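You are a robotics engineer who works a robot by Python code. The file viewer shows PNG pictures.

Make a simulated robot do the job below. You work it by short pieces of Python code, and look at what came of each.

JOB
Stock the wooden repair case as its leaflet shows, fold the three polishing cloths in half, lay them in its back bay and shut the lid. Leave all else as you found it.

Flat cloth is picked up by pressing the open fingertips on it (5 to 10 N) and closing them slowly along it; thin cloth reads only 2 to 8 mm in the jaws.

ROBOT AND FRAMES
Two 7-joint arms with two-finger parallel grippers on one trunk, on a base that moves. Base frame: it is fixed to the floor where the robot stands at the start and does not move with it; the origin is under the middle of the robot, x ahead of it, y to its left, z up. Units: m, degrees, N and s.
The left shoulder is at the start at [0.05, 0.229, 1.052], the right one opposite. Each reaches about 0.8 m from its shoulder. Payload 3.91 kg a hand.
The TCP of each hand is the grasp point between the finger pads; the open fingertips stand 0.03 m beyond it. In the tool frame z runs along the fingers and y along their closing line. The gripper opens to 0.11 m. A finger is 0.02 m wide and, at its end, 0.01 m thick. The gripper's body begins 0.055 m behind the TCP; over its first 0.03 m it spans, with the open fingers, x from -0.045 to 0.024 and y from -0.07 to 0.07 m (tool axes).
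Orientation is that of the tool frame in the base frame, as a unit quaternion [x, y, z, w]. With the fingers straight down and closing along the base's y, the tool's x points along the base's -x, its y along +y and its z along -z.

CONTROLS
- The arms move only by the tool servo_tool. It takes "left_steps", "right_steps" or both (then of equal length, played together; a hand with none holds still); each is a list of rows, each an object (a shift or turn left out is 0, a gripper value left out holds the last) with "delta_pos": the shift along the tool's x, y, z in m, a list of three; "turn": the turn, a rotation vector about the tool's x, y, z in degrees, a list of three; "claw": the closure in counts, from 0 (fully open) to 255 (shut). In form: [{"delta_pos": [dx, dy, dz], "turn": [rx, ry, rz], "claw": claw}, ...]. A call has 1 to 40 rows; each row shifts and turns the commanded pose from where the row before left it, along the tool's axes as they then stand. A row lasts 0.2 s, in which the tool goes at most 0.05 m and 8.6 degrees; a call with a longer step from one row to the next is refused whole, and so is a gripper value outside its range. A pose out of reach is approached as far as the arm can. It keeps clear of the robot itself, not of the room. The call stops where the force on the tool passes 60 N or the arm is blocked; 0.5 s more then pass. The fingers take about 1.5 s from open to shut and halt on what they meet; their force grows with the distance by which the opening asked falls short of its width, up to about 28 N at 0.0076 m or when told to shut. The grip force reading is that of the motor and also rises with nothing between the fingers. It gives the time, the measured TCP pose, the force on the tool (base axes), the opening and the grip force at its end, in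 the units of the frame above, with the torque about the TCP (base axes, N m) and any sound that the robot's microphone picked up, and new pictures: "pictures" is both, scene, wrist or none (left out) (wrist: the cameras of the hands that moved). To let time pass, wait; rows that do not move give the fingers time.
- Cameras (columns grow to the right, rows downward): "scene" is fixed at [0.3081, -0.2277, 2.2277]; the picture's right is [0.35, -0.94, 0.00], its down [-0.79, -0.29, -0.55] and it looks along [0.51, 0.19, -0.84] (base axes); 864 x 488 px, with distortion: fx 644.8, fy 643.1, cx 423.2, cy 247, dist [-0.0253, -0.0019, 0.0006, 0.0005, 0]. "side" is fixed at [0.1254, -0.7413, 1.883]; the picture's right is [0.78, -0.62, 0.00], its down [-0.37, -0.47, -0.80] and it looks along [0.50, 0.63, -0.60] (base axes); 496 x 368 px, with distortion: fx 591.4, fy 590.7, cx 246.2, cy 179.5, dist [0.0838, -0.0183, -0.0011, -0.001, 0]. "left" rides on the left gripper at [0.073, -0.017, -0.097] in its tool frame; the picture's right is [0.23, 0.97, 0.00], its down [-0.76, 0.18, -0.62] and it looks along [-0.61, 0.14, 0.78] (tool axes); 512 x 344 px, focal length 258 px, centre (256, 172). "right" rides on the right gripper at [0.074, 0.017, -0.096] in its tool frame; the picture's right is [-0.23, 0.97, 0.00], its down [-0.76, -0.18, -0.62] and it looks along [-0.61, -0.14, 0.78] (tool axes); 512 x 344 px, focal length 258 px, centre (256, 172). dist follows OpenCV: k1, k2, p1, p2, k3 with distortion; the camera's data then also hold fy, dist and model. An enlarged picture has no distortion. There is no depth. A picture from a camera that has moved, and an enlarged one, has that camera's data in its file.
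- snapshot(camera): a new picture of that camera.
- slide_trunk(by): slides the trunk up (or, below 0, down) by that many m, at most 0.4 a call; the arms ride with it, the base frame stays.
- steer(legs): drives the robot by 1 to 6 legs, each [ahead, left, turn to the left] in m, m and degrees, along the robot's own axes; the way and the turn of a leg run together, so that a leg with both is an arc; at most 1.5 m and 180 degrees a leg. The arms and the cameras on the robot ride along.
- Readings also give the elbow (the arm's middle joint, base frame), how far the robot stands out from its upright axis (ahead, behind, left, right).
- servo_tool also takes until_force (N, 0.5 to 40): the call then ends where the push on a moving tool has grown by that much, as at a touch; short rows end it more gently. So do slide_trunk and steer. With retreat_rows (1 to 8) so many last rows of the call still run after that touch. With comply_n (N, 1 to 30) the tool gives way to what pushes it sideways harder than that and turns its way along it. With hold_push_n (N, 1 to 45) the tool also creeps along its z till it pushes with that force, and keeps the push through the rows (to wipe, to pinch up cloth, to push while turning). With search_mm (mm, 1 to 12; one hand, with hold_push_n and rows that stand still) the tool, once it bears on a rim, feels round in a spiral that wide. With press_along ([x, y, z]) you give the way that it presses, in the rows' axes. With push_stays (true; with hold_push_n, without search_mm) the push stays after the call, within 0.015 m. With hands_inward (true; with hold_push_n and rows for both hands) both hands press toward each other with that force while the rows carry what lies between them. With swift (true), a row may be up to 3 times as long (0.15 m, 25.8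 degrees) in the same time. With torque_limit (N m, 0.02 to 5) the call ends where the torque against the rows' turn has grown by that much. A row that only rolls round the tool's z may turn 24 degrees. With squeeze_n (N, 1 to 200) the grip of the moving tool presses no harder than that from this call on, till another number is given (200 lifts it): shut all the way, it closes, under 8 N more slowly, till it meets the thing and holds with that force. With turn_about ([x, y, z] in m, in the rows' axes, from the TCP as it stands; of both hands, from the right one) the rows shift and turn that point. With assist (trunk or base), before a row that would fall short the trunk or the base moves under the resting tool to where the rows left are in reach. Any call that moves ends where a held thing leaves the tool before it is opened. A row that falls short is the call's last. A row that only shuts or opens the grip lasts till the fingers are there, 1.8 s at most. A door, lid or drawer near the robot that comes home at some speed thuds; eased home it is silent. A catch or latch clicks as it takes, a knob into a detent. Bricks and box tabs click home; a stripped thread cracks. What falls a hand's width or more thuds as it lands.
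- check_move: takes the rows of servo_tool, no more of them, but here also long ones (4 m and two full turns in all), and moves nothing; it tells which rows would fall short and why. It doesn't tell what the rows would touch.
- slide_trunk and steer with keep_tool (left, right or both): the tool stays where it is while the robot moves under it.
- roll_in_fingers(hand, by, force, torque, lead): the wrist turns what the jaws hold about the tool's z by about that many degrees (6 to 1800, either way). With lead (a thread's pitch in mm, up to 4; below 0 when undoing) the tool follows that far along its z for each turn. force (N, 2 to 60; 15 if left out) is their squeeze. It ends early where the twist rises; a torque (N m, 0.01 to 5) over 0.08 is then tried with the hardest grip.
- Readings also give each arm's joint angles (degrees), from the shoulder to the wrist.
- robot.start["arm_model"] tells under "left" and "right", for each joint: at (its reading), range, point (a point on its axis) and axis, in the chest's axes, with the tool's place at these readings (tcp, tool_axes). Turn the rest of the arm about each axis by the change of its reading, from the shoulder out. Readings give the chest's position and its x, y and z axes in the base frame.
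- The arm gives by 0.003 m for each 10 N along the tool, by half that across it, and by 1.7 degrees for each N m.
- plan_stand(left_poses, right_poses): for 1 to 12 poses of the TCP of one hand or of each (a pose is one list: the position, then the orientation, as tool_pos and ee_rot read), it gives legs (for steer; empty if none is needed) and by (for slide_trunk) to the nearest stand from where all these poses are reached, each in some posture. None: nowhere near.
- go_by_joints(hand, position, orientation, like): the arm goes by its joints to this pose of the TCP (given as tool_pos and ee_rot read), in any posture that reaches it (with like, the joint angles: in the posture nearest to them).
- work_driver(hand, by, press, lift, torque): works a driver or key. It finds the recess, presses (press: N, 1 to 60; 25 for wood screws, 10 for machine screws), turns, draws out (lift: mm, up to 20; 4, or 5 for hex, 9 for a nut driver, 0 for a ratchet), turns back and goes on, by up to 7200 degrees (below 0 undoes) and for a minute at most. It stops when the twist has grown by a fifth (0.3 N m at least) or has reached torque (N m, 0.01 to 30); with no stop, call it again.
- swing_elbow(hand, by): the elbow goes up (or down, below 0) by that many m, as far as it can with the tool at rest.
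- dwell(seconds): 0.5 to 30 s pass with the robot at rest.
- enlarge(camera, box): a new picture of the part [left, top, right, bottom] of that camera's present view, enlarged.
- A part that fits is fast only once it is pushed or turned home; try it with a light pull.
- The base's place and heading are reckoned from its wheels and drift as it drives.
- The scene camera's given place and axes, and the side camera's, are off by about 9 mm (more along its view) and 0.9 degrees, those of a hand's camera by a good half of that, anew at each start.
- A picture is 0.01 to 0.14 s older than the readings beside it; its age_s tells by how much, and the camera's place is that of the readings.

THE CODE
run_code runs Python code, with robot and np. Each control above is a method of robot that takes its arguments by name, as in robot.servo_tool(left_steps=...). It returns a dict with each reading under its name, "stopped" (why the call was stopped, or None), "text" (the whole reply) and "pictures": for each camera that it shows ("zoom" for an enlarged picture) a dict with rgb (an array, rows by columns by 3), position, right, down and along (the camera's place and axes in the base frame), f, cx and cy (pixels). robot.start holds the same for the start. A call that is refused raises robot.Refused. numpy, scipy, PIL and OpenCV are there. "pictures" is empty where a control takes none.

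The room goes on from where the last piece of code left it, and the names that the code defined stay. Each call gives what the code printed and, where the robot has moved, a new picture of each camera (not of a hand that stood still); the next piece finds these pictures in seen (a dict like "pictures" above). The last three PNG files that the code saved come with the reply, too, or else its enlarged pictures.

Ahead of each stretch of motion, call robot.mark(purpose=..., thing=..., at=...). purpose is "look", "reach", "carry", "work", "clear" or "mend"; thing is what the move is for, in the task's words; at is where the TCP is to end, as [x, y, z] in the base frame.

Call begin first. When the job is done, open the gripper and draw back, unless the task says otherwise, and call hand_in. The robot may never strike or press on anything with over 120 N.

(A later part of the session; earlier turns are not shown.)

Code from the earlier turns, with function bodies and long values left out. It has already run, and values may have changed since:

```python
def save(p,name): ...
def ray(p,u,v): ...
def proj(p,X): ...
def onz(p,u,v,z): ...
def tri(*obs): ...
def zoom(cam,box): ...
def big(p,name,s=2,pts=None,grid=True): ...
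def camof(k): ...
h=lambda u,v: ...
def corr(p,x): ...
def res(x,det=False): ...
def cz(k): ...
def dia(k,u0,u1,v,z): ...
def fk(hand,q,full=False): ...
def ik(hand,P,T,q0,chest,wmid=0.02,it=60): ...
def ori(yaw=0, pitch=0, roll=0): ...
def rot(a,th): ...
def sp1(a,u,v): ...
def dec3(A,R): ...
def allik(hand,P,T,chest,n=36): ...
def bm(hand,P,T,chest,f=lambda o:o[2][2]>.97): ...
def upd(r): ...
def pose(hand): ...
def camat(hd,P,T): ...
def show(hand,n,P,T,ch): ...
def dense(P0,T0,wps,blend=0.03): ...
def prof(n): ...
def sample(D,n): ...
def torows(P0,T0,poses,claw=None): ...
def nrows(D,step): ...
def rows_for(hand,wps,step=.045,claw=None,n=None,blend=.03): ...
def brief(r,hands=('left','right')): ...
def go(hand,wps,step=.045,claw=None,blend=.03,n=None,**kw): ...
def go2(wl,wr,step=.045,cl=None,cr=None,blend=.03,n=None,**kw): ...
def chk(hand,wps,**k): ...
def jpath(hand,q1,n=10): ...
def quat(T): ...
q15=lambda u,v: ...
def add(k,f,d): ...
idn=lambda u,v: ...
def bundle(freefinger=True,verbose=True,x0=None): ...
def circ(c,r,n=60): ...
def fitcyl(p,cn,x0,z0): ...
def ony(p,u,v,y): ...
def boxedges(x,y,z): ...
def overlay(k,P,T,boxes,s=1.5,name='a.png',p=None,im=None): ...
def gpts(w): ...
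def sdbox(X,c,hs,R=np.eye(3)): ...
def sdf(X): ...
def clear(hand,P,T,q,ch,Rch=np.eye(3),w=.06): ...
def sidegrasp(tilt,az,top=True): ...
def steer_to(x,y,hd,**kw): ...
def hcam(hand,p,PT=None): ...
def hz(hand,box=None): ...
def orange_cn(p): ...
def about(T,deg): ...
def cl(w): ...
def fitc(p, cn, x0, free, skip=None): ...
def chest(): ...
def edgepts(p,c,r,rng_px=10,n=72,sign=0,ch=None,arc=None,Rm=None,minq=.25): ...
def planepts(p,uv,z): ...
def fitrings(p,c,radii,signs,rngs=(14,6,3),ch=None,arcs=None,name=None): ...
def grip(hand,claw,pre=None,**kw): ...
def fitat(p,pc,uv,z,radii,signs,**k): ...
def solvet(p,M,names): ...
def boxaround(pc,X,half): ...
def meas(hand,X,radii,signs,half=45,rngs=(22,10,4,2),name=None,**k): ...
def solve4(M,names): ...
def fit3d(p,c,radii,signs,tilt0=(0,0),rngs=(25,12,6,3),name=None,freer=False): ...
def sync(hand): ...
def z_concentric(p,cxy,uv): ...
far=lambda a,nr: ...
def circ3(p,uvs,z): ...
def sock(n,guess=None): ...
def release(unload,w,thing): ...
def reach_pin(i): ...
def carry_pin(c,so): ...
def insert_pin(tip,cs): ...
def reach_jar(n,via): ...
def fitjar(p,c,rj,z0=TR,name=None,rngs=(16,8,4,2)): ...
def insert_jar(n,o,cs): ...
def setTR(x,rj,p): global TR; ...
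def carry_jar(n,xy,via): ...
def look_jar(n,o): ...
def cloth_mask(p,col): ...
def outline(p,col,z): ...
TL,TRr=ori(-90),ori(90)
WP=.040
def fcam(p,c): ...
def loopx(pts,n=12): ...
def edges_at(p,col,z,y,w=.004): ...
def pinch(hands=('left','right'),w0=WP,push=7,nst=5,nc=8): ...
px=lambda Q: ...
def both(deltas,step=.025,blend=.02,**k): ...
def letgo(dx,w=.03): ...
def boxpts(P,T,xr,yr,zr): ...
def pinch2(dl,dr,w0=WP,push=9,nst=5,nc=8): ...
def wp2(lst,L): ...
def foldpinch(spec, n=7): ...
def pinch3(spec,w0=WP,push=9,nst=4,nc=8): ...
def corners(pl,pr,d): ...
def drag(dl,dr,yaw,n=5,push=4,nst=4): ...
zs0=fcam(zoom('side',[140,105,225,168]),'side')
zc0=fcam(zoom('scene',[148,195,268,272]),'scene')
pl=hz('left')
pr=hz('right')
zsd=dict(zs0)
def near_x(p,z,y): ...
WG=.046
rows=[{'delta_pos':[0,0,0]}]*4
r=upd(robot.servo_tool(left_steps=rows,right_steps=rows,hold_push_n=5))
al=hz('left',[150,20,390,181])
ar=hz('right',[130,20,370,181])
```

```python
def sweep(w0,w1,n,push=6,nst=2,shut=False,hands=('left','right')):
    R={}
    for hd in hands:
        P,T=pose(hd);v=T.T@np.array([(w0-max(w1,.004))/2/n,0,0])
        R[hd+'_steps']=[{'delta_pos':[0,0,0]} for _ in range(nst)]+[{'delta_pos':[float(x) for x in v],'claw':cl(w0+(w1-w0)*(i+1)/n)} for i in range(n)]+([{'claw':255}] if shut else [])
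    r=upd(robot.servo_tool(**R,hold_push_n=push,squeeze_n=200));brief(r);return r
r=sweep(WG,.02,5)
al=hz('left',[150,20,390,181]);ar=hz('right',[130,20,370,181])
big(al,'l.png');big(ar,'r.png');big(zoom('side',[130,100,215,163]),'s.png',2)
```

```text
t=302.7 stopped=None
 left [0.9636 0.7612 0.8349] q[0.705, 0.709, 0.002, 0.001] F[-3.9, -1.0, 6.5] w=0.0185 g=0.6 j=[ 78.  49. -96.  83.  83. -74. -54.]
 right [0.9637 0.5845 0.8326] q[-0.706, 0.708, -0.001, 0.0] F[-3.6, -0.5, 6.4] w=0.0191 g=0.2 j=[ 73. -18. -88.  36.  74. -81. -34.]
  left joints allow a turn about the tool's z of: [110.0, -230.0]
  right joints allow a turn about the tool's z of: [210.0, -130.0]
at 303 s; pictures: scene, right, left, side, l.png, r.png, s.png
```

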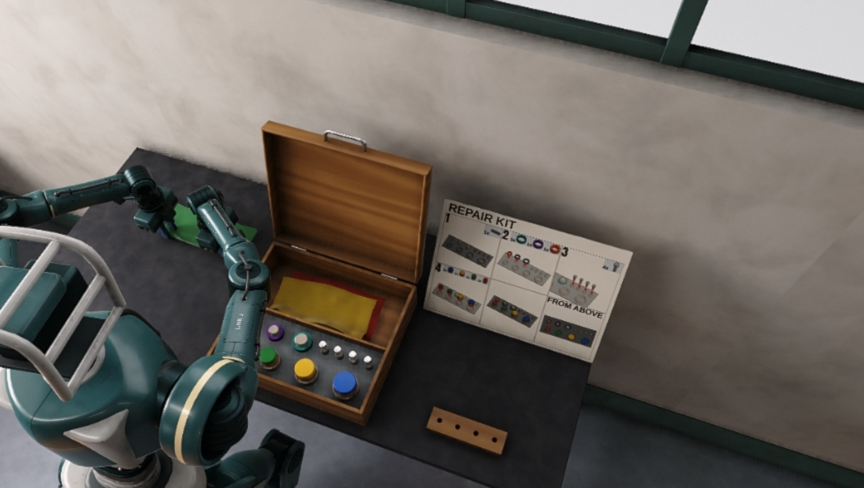

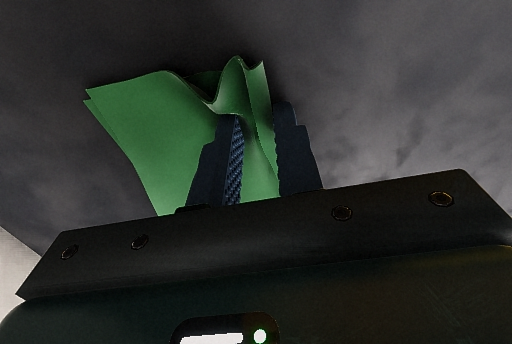

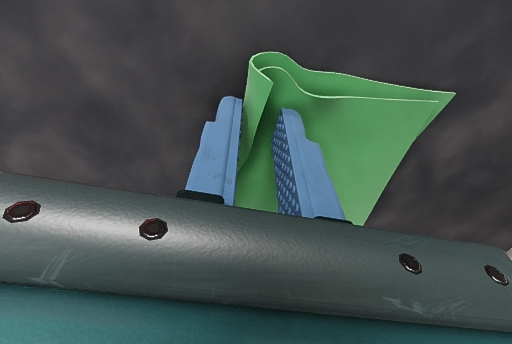

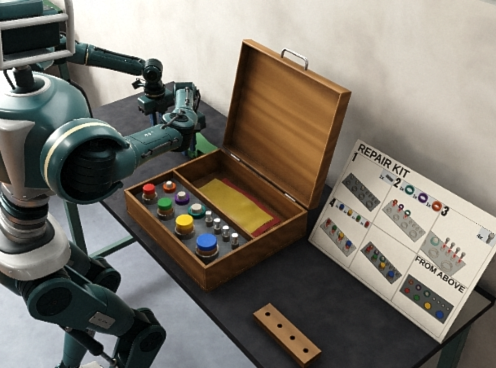

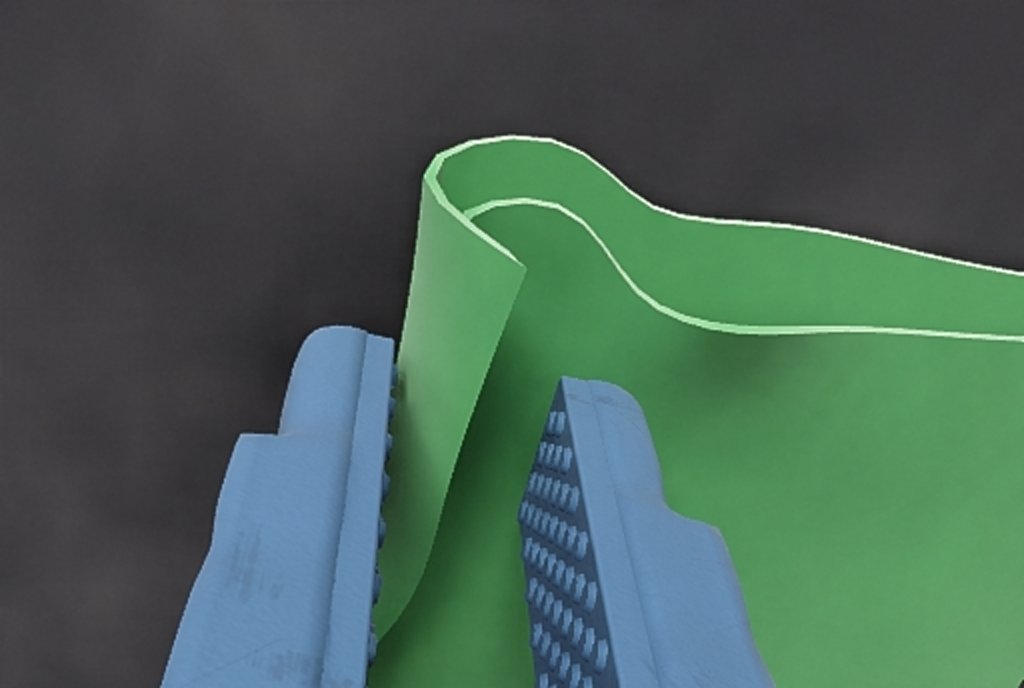

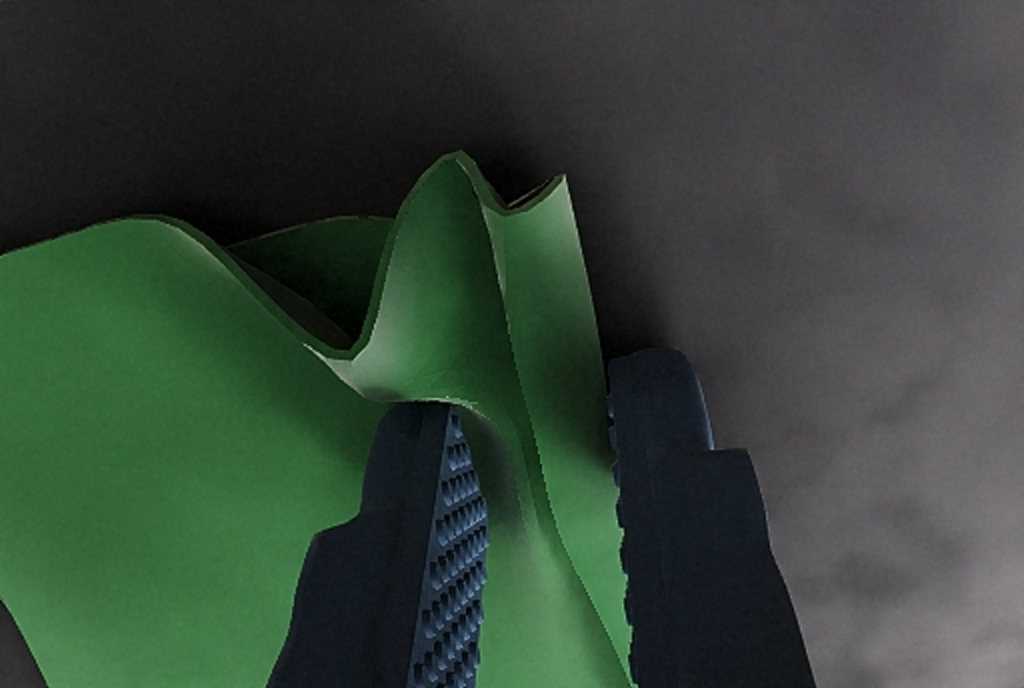

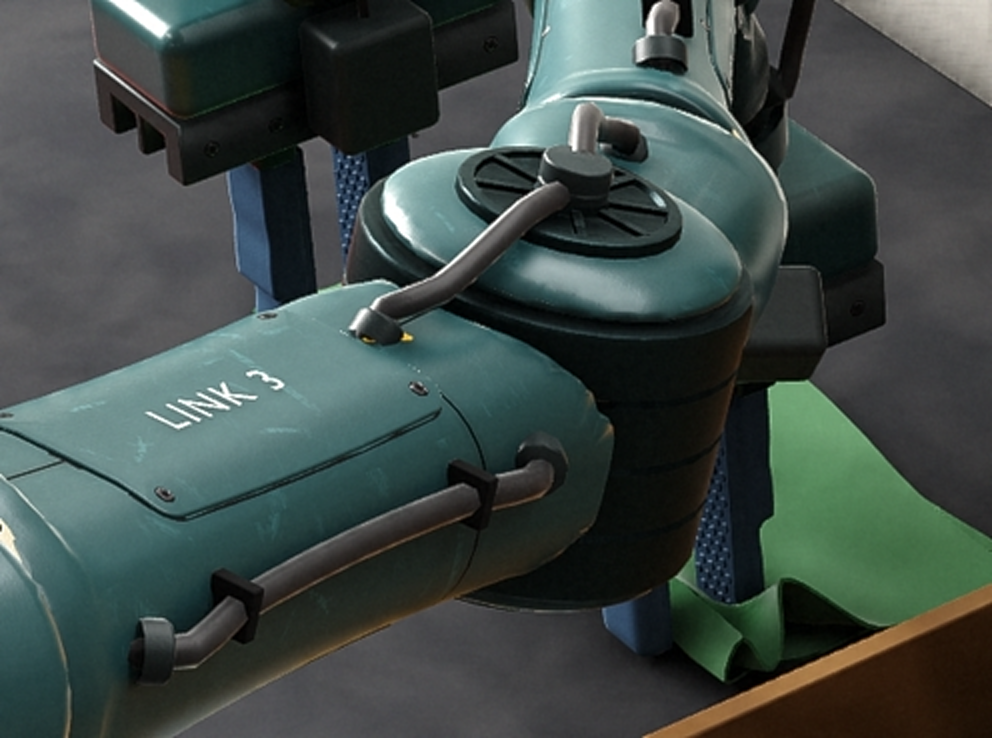

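```python
n=5
Pl,Tl=pose('left');Pr,Tr=pose('right')
rl=torows(Pl,Tl,[(Pl+[0,0,.005],Tl)]+[(Pl+[-.007*(i+1)/n,0,.005],Tl) for i in range(n)])
rr=torows(Pr,Tr,[(Pr,Tr)]+[(Pr+[.006*(i+1)/n,0,0],Tr) for i in range(n)])
for i in range(n):
    rl[i+1]['claw']=cl(.0185*(1-(i+1)/n));rr[i+1]['claw']=cl(.019*(1-(i+1)/n))
r=upd(robot.servo_tool(left_steps=rl+[{'claw':255}],right_steps=rr+[{'claw':255}],squeeze_n=200));brief(r)
al=hz('left',[150,20,390,181]);ar=hz('right',[130,20,370,181])
big(al,'l.png');big(ar,'r.png')
```

```text
t=304.2 stopped=None
 left [0.9592 0.7617 0.8378] q[0.705, 0.709, -0.002, 0.001] F[-0.1, -0.2, 0.6] w=0.0023 g=28.4 j=[ 78.  50. -96.  85.  84. -74. -53.]
 right [0.9693 0.5837 0.8327] q[-0.707, 0.707, 0.001, -0.005] F[-4.9, -1.7, 7.5] w=0.0036 g=8.6 j=[ 73. -20. -88.  32.  75. -82. -37.]
  left joints allow a turn about the tool's z of: [110.0, -220.0]
  right joints allow a turn about the tool's z of: [210.0, -130.0]
at 304 s; pictures: scene, right, left, side, l.png, r.png
```

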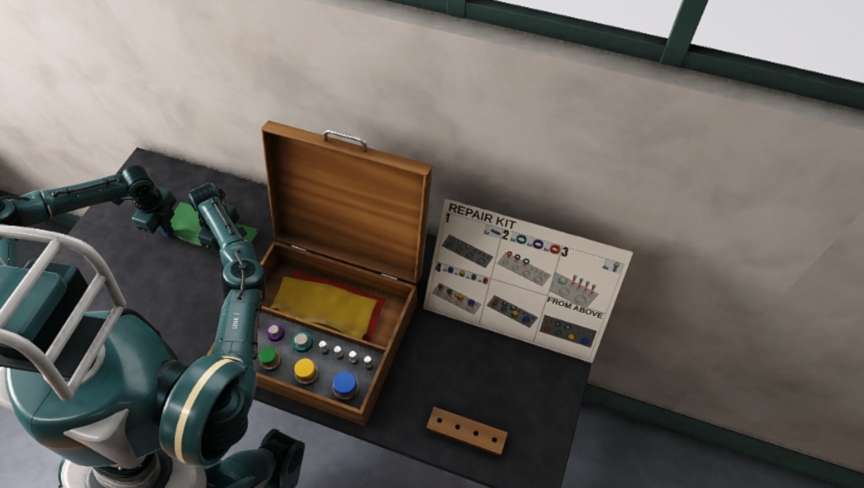

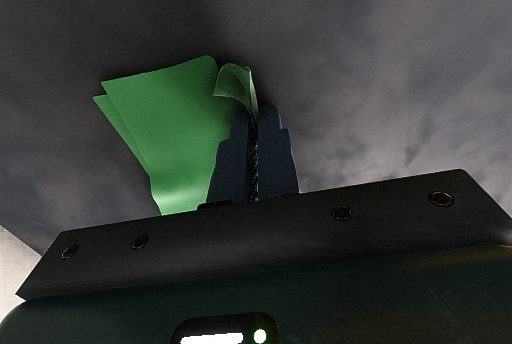

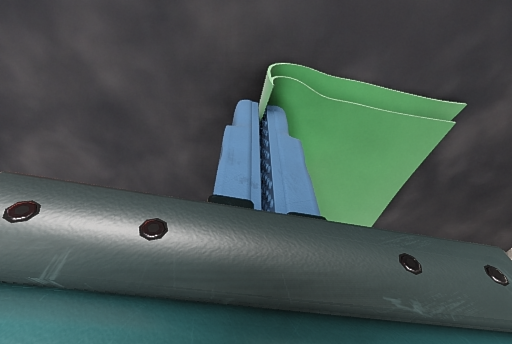

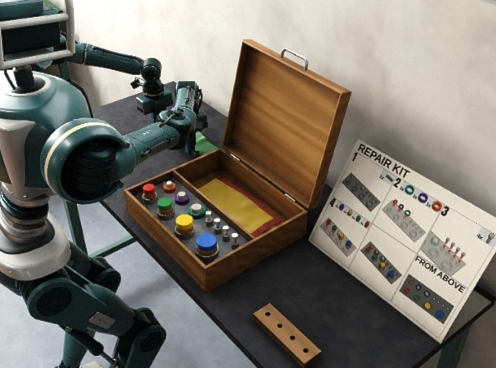

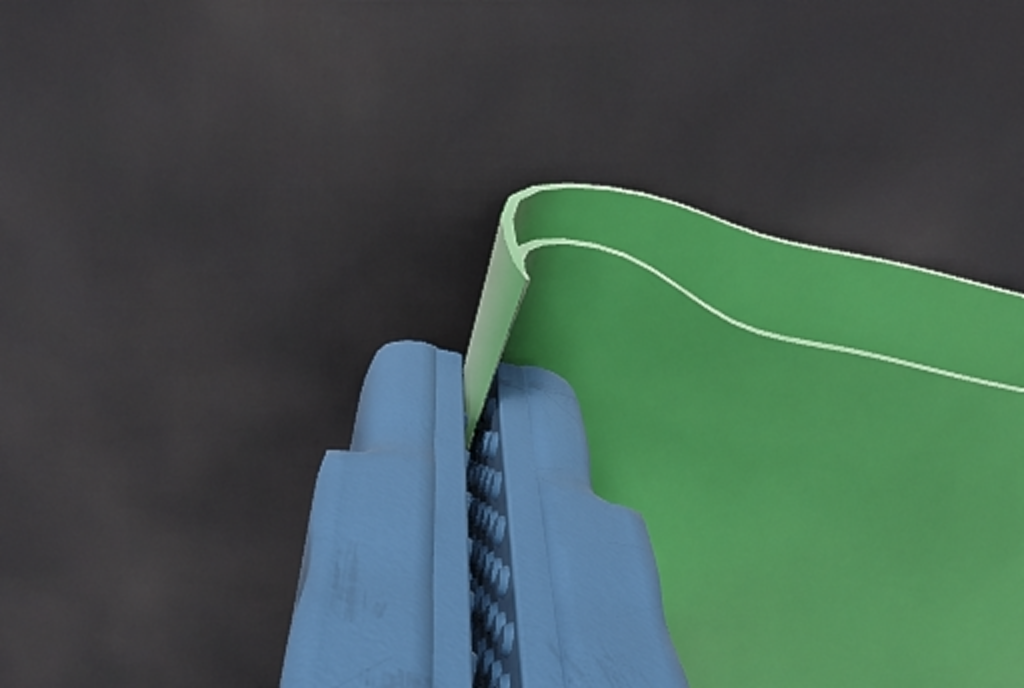

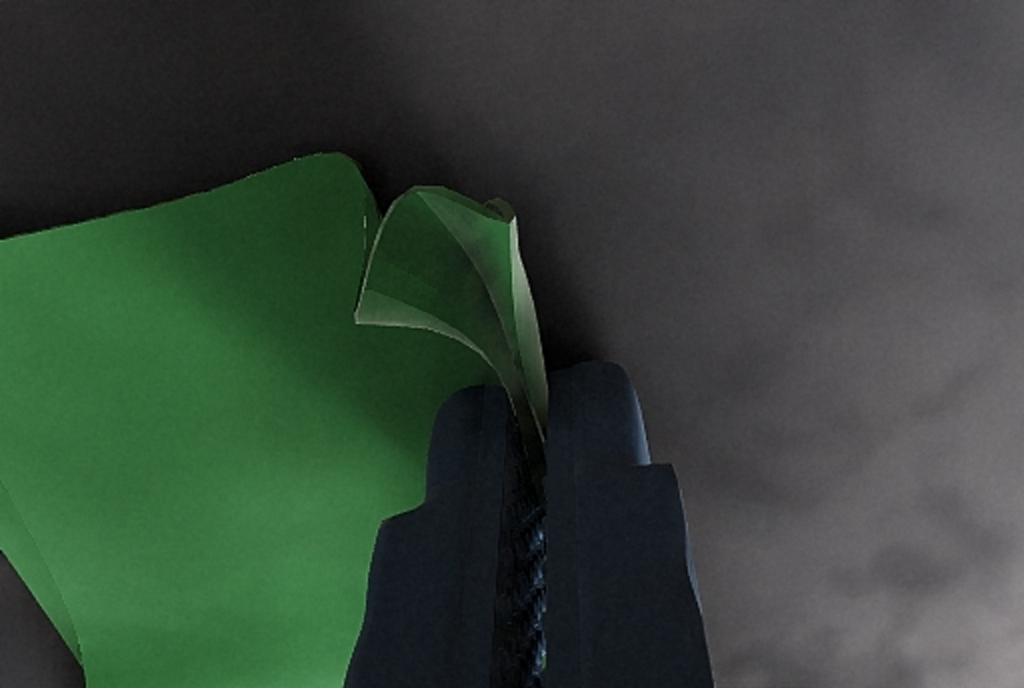

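```python
robot.mark(purpose='carry',thing='green polishing cloth',at=[.875,.17,.868])
r=go2([(np.array([.962,.762,.90]),TL),(np.array([.945,.757,.985]),TL)],[(np.array([.964,.583,.885]),TRr),(np.array([.945,.577,.968]),TRr)],step=.025,blend=.02,cl=255,cr=255)
pl=hz('left');pr=hz('right')
big(pl,'l.png');big(pr,'r.png')
big(zoom('side',[130,70,240,170]),'s.png',2)
```

```text
t=307.0 stopped=None
 left [0.9445 0.7576 0.9844] q[0.708, 0.706, 0.001, 0.002] F[0.1, -0.3, 0.3] w=0.0023 g=28.7 j=[ 93.  55. -90.  95.  92. -92. -50.]
 right [0.9461 0.5775 0.9644] q[-0.706, 0.708, 0.002, 0.004] F[0.2, 0.0, 0.3] w=0.0033 g=7.7 j=[ 85. -10. -81.  57.  80. -95. -24.]
  left joints allow a turn about the tool's z of: [120.0, -220.0]
  right joints allow a turn about the tool's z of: [200.0, -140.0]
at 308 s; pictures: scene, right, left, side, l.png, r.png, s.png
```

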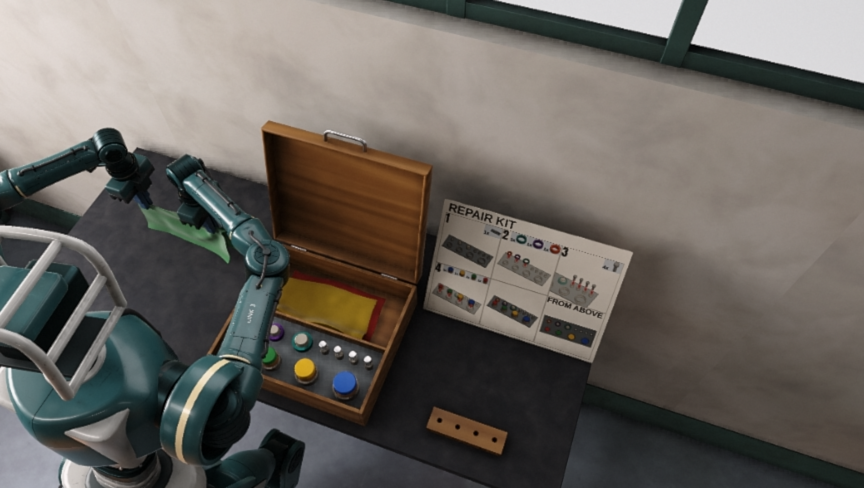

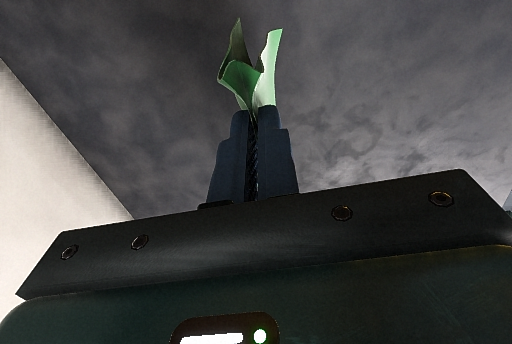

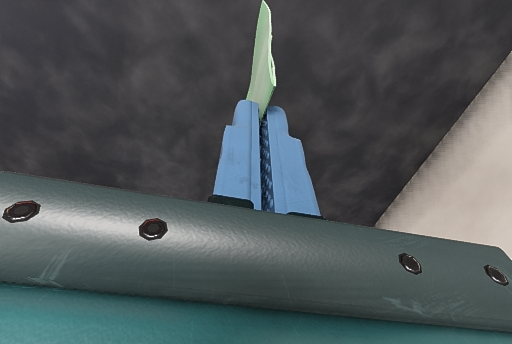

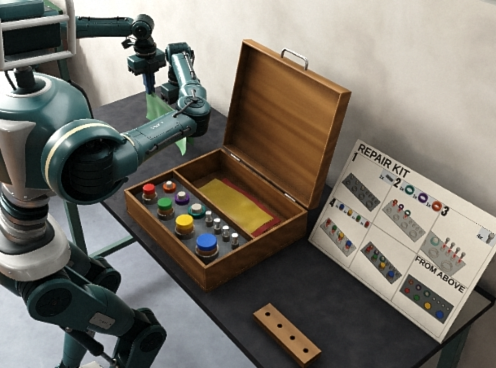

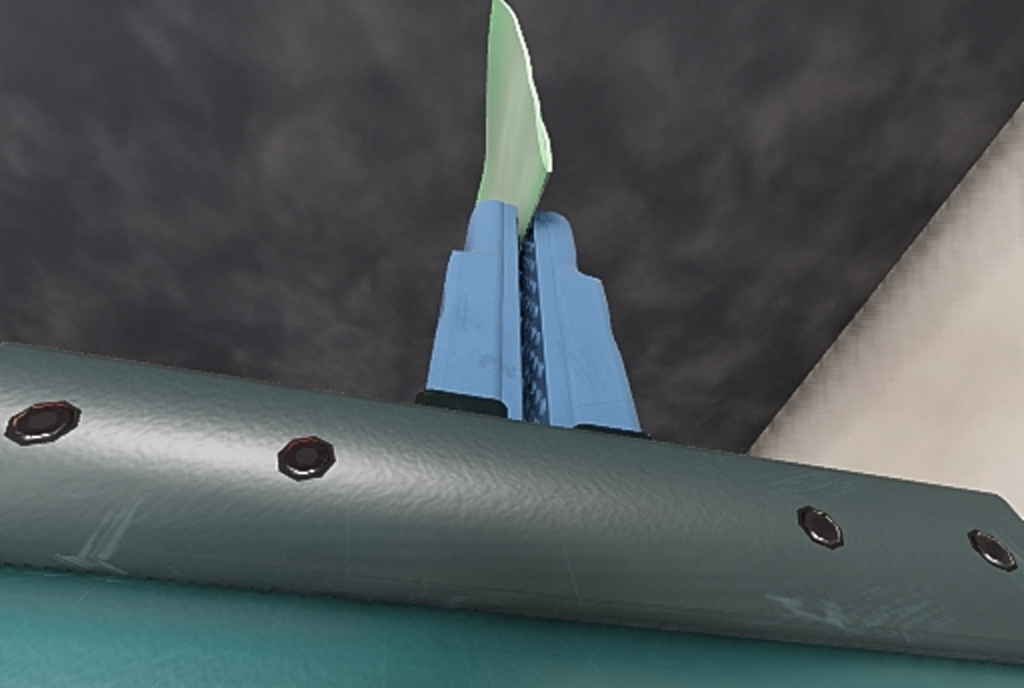

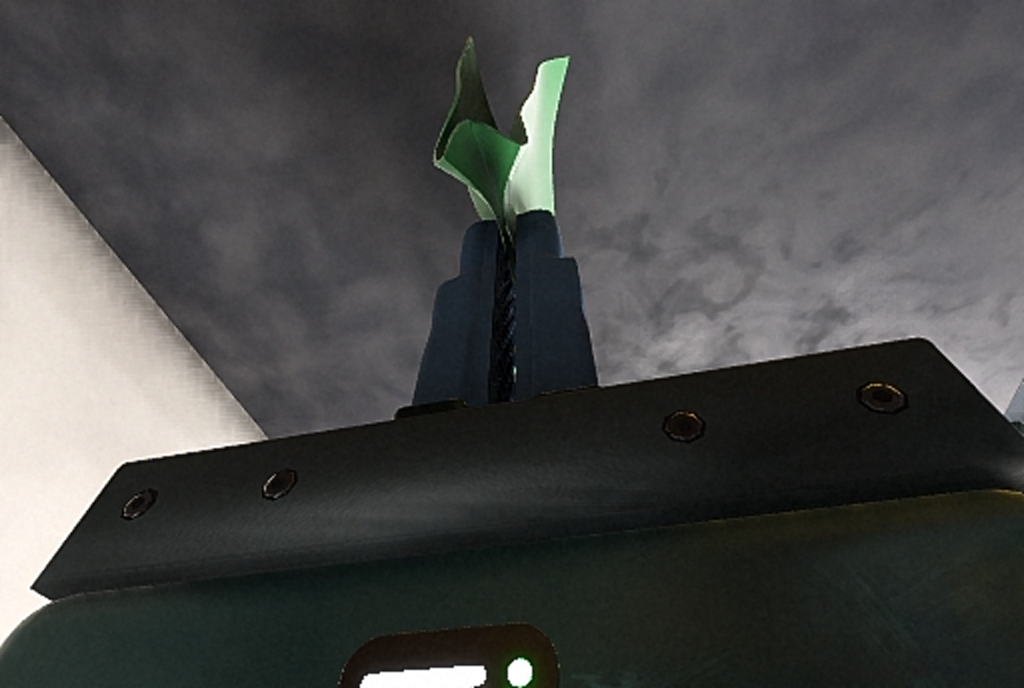

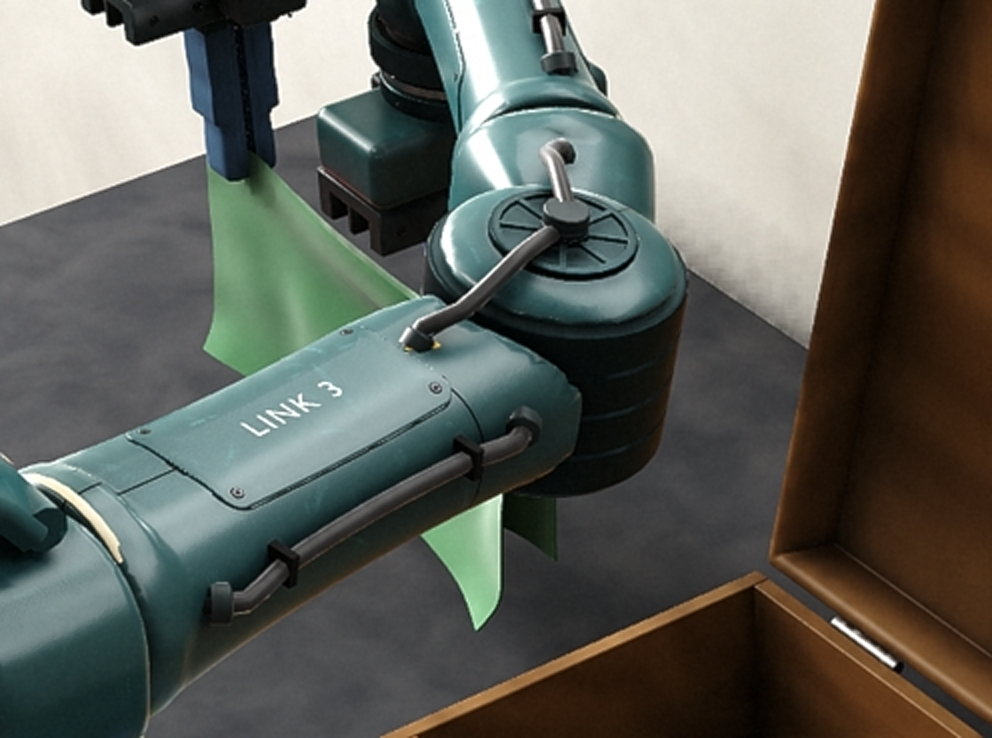

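```python
zs=fcam(zoom('side',[130,70,240,170]),'side');zs['position']=np.array(zs['position'])+np.array([-.001,.004,0])
print('near R',tri((pr,*h(568,57)),(zs,*h(476,630))))
print('far R',tri((pr,*h(470,37)),(zs,*h(556,560))))
print('L',tri((pl,*h(497,-8)),(zs,*h(204,349))))
big(hz('right',[180,0,330,130]),'a.png',2)
big(zoom('scene',[135,185,245,275]),'b.png',1)
```

```text
near R (array([0.9197, 0.5524, 0.8303]), [0.0007, 0.0007])
far R (array([0.9514, 0.5335, 0.8626]), [0.0009, 0.0009])
L (array([0.9328, 0.8002, 0.8435]), [0.0049, 0.0049])
at 309 s; pictures: a.png, b.png
```

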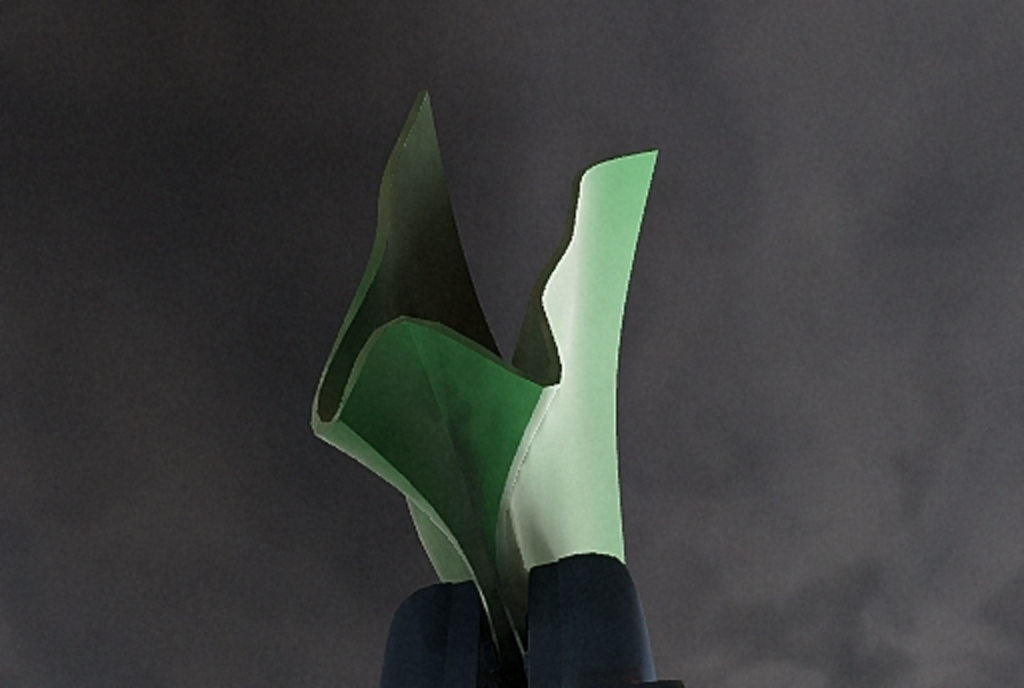

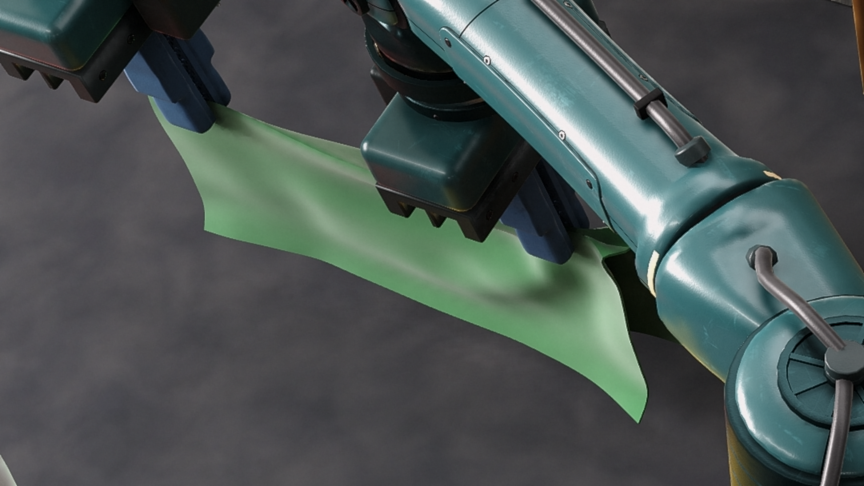

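```python
YG=.272
wl,wr=wp2([(.925,.655,1.045,0),(.91,.56,1.062,0),(.915,.30,1.062,0),(.94,YG,1.025,4),(.966,YG,.976,10)],.179)
wl=[(P+[0,0,.004],T) for P,T in wl];wr=[(P-[0,0,.002],T) for P,T in wr]
r=go2(wl,wr,step=.035,blend=.035,cl=255,cr=255)
pl=hz('left');pr=hz('right')
big(pl,'l.png');big(pr,'r.png')
big(zoom('side',[170,90,330,240]),'s.png',2)
```

```text
t=313.6 stopped=None
 left [0.9652 0.3611 0.98  ] q[0.705, 0.704, 0.061, 0.059] F[-0.1, -0.4, 0.7] w=0.0023 g=27.7 j=[ 94.  -7. -94.  63.  87. -85. -20.]
 right [0.9668 0.1824 0.9748] q[0.705, -0.704, 0.063, -0.062] F[0.0, 0.0, 0.2] w=0.0033 g=7.9 j=[ 86.  55. -83.  98.  81. -86. -47.]
  left joints allow a turn about the tool's z of: [150.0, -190.0]
  right joints allow a turn about the tool's z of: [220.0, -120.0]
at 314 s; pictures: scene, right, left, side, l.png, r.png, s.png
```

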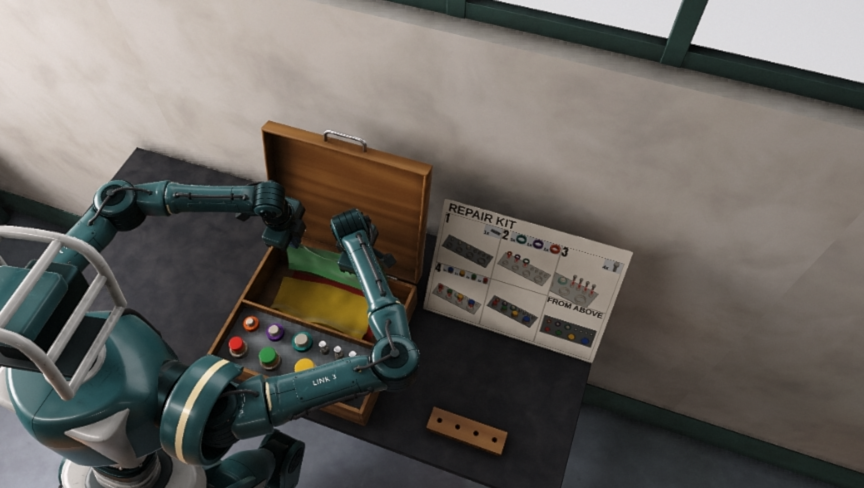

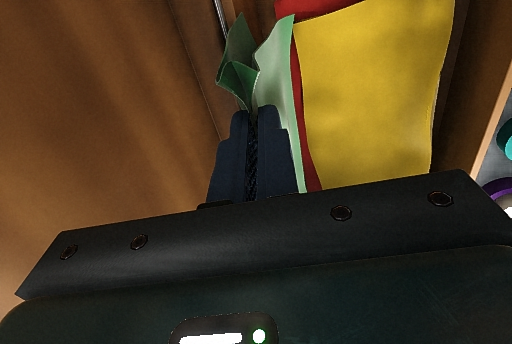

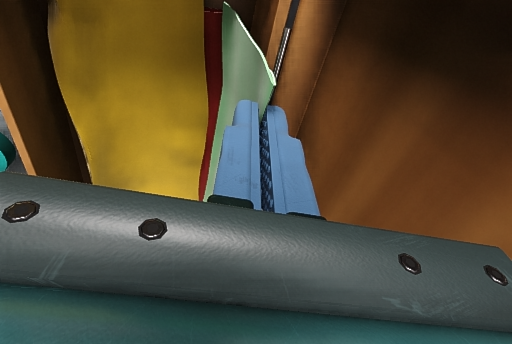

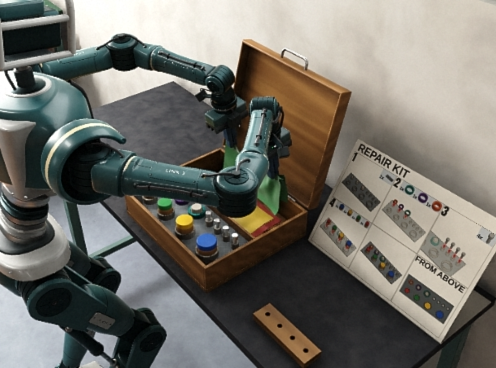

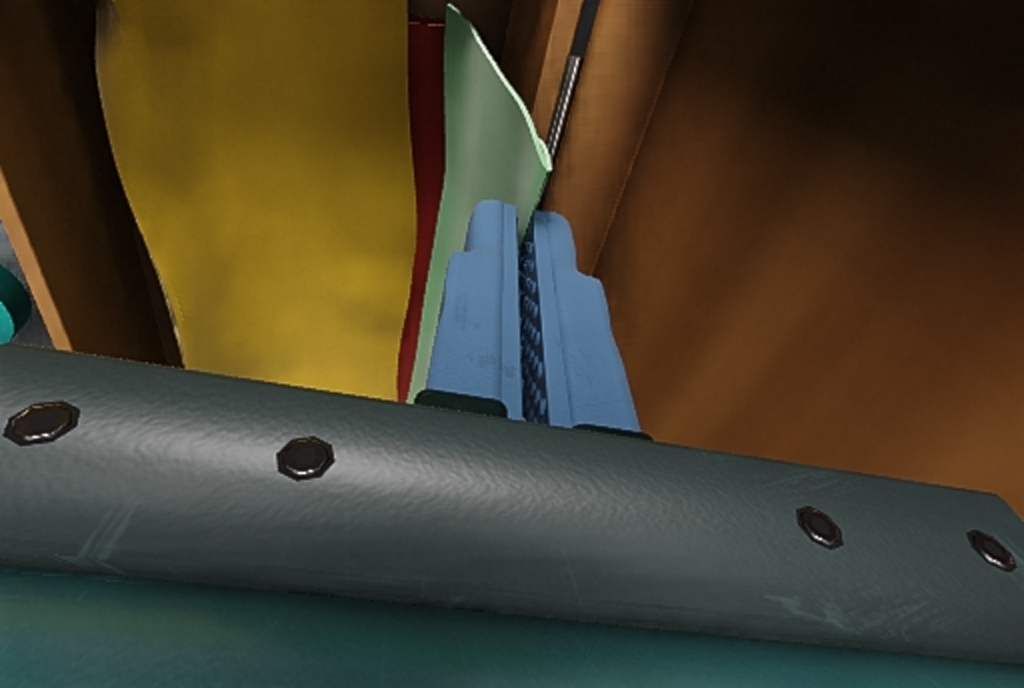

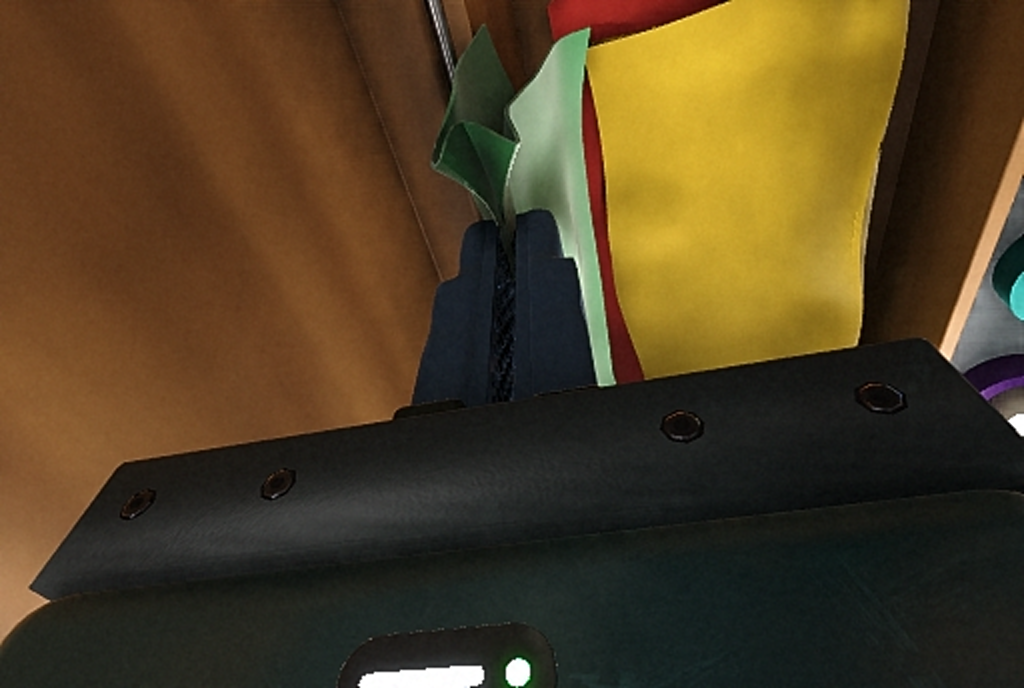

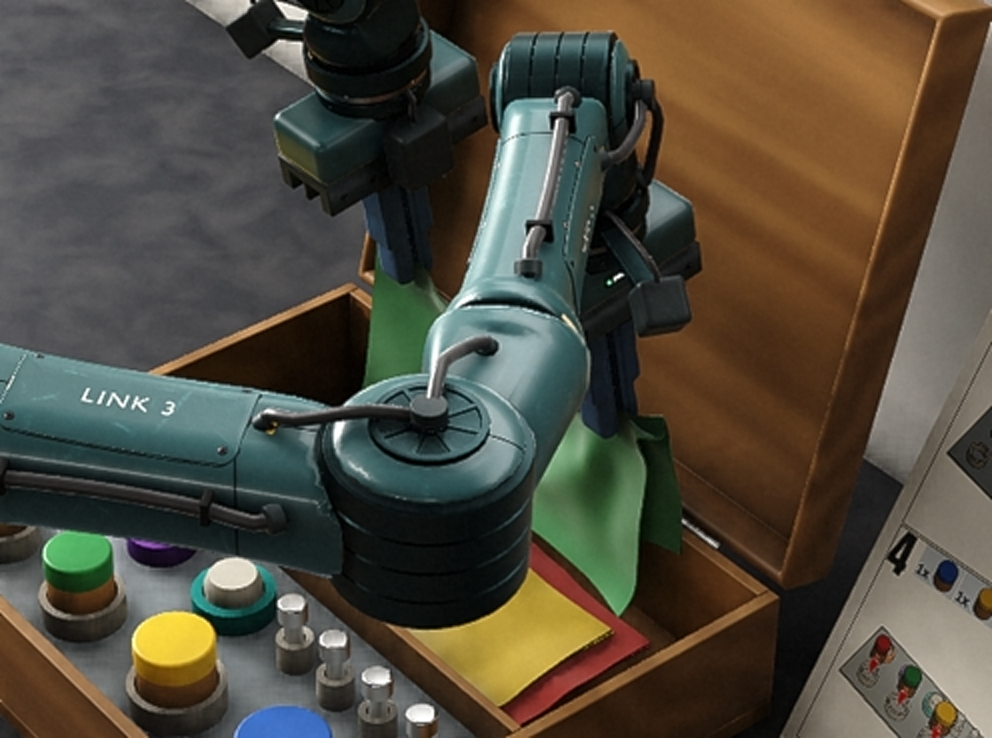

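```python
wl=[(np.array([x,.3605,z]),ori(-90,pitch=p)) for x,z,p in((.961,.957,10),(.915,.913,5),(.872,.879,-1),(.853,.869,-4))]
wr=[(np.array([x,.183,z]),ori(90,pitch=p)) for x,z,p in((.961,.949,10),(.925,.912,5),(.896,.880,-1),(.886,.866,-4))]
r=go2(wl,wr,step=.02,blend=.012,cl=255,cr=255)
pl=hz('left');pr=hz('right')
big(pl,'l.png');big(pr,'r.png')
big(zoom('scene',[255,240,425,370]),'s.png',1)
```

```text
t=316.8 stopped=None
 left [0.8529 0.3604 0.8684] q[0.707, 0.706, -0.023, -0.022] F[0.2, -0.3, 0.4] w=0.0023 g=27.9 j=[ 82.  -4. -99.  78.  88. -80.  -8.]
 right [0.8859 0.1824 0.8668] q[0.707, -0.706, -0.025, 0.025] F[0.1, 0.1, 0.6] w=0.0033 g=7.8 j=[ 74.  58. -88. 103.  82. -84. -44.]
  left joints allow a turn about the tool's z of: [160.0, -180.0]
  right joints allow a turn about the tool's z of: [210.0, -120.0]
at 317 s; pictures: scene, right, left, side, l.png, r.png, s.png
```

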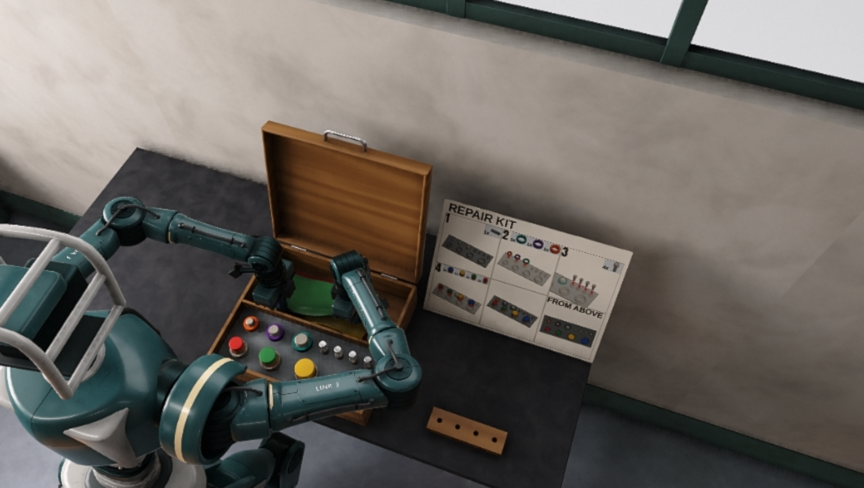

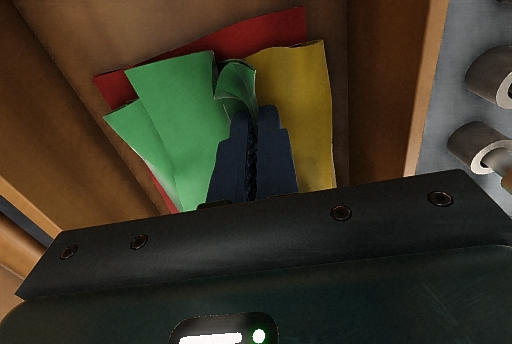

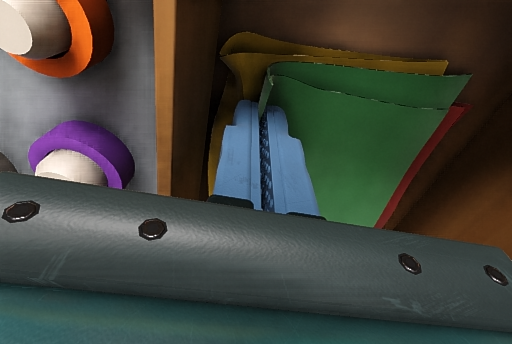

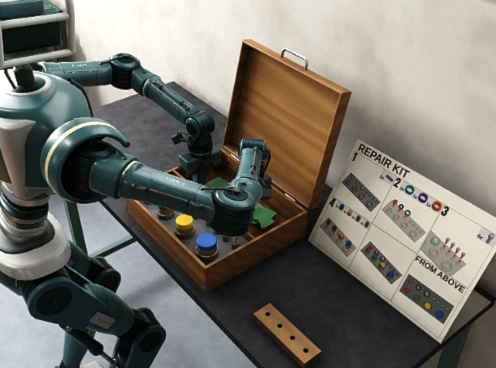

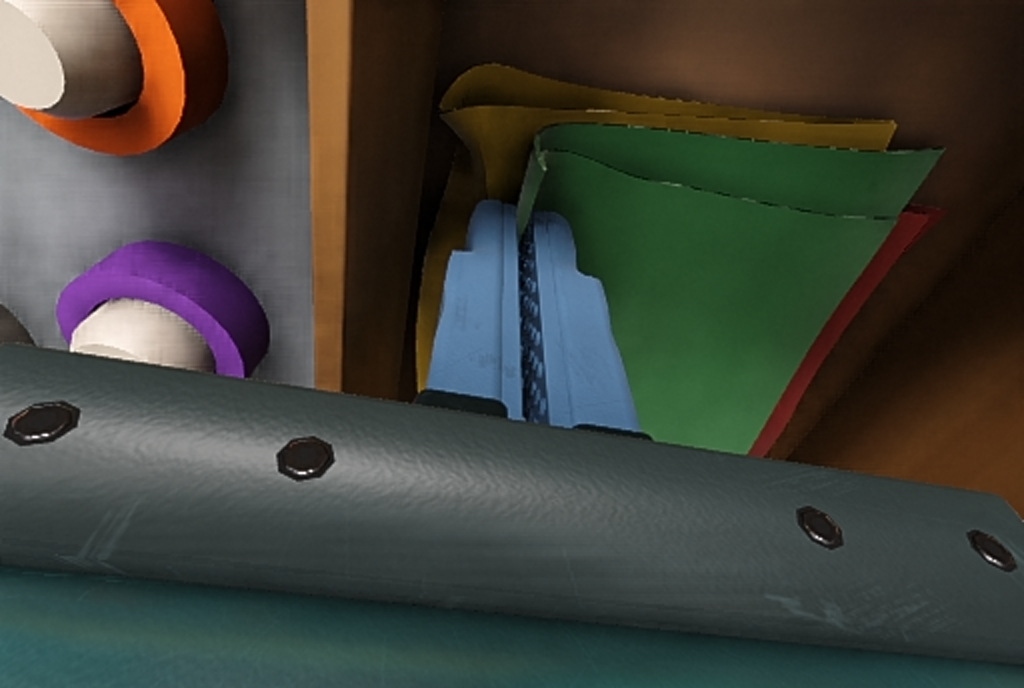

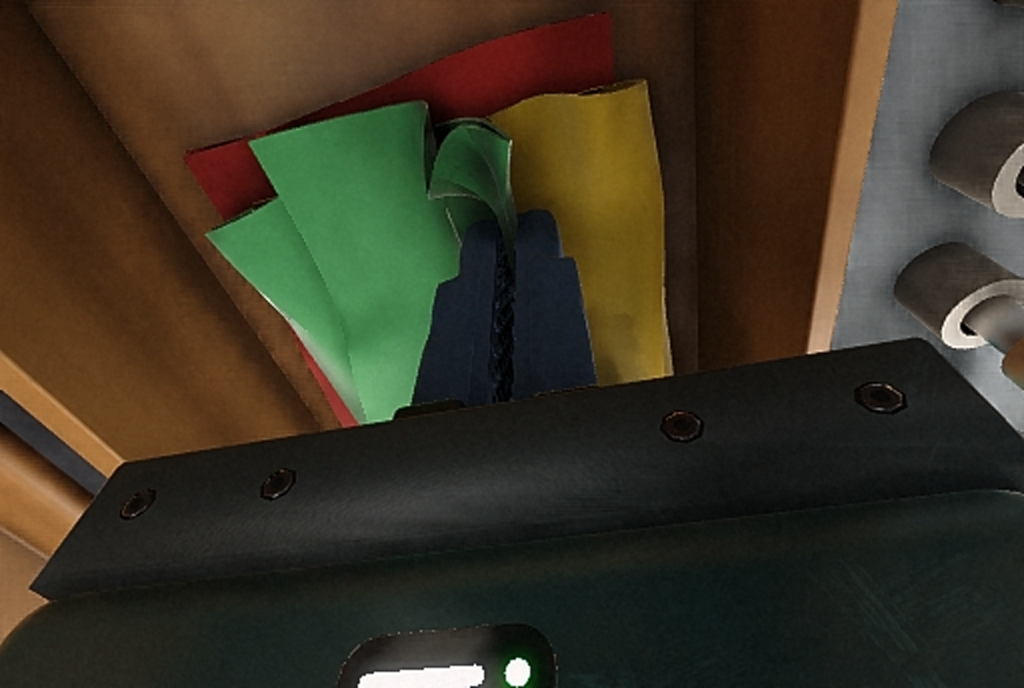

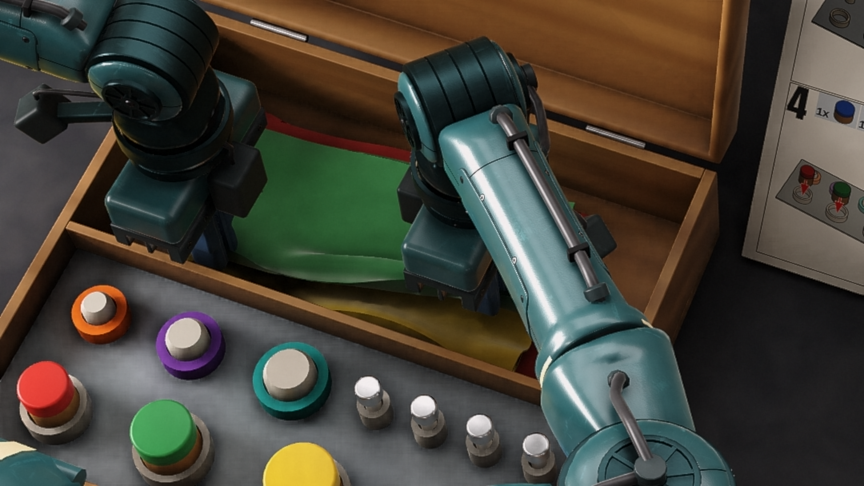

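```python
corners(pl,pr,{'L top':(pl,(900,217),.82),'L bot':(pl,(946,149),.817),'R top':(pr,(249,141),.818),'R bot':(pr,(205,235),.818)})
robot.mark(purpose='clear',thing='green polishing cloth',at=[.90,.183,.905])
Pl,Tl=pose('left');Pr,Tr=pose('right')
rl=torows(Pl,Tl,[(Pl+[.001*(i+1),0,.001*(i+1)],Tl) for i in range(3)],cl(.016))
rr=torows(Pr,Tr,[(Pr+[.004*(i+1),0,0],Tr) for i in range(3)],cl(.028))
r=upd(robot.servo_tool(left_steps=rl,right_steps=rr));brief(r)
big(hz('right'),'r0.png')
r=go2([(np.array([.858,.36,.895]),TL),(np.array([.885,.36,.905]),TL)],[(np.array([.898,.183,.893]),TRr),(np.array([.905,.183,.905]),TRr)],step=.02,blend=.012)
pl=hz('left');pr=hz('right')
big(pl,'l.png');big(pr,'r.png')
```

```text
L top [0.9531 0.3872 0.82  ]
L bot [0.9543 0.4056 0.817 ]
R top [0.9491 0.1411 0.818 ]
R bot [0.9767 0.1634 0.818 ]
t=317.7 stopped=None
 left [0.8563 0.3602 0.8718] q[0.707, 0.706, -0.023, -0.022] F[-0.2, -0.3, 0.3] w=0.0165 g=0.1 j=[ 82.  -4. -99.  77.  88. -81.  -8.]
 right [0.8978 0.1818 0.8665] q[0.707, -0.706, -0.025, 0.025] F[0.0, 0.0, 0.4] w=0.0284 g=0.1 j=[ 74.  56. -88. 100.  82. -84. -46.]
  left joints allow a turn about the tool's z of: [160.0, -180.0]
  right joints allow a turn about the tool's z of: [220.0, -120.0]
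t=318.7 stopped=None
 left [0.8851 0.3596 0.9044] q[0.708, 0.706, -0.001, -0.004] F[-0.2, 0.1, 0.7] w=0.0165 g=0.1 j=[ 86.  -5. -98.  74.  89. -82. -11.]
 right [0.9052 0.1837 0.9045] q[0.708, -0.706, 0.0, -0.001] F[-0.1, -0.1, 0.3] w=0.0284 g=0.2 j=[ 77.  58. -85. 104.  82. -86. -44.]
  left joints allow a turn about the tool's z of: [160.0, -180.0]
  right joints allow a turn about the tool's z of: [210.0, -120.0]
at 319 s; pictures: scene, right, left, side, r0.png, l.png, r.png
```

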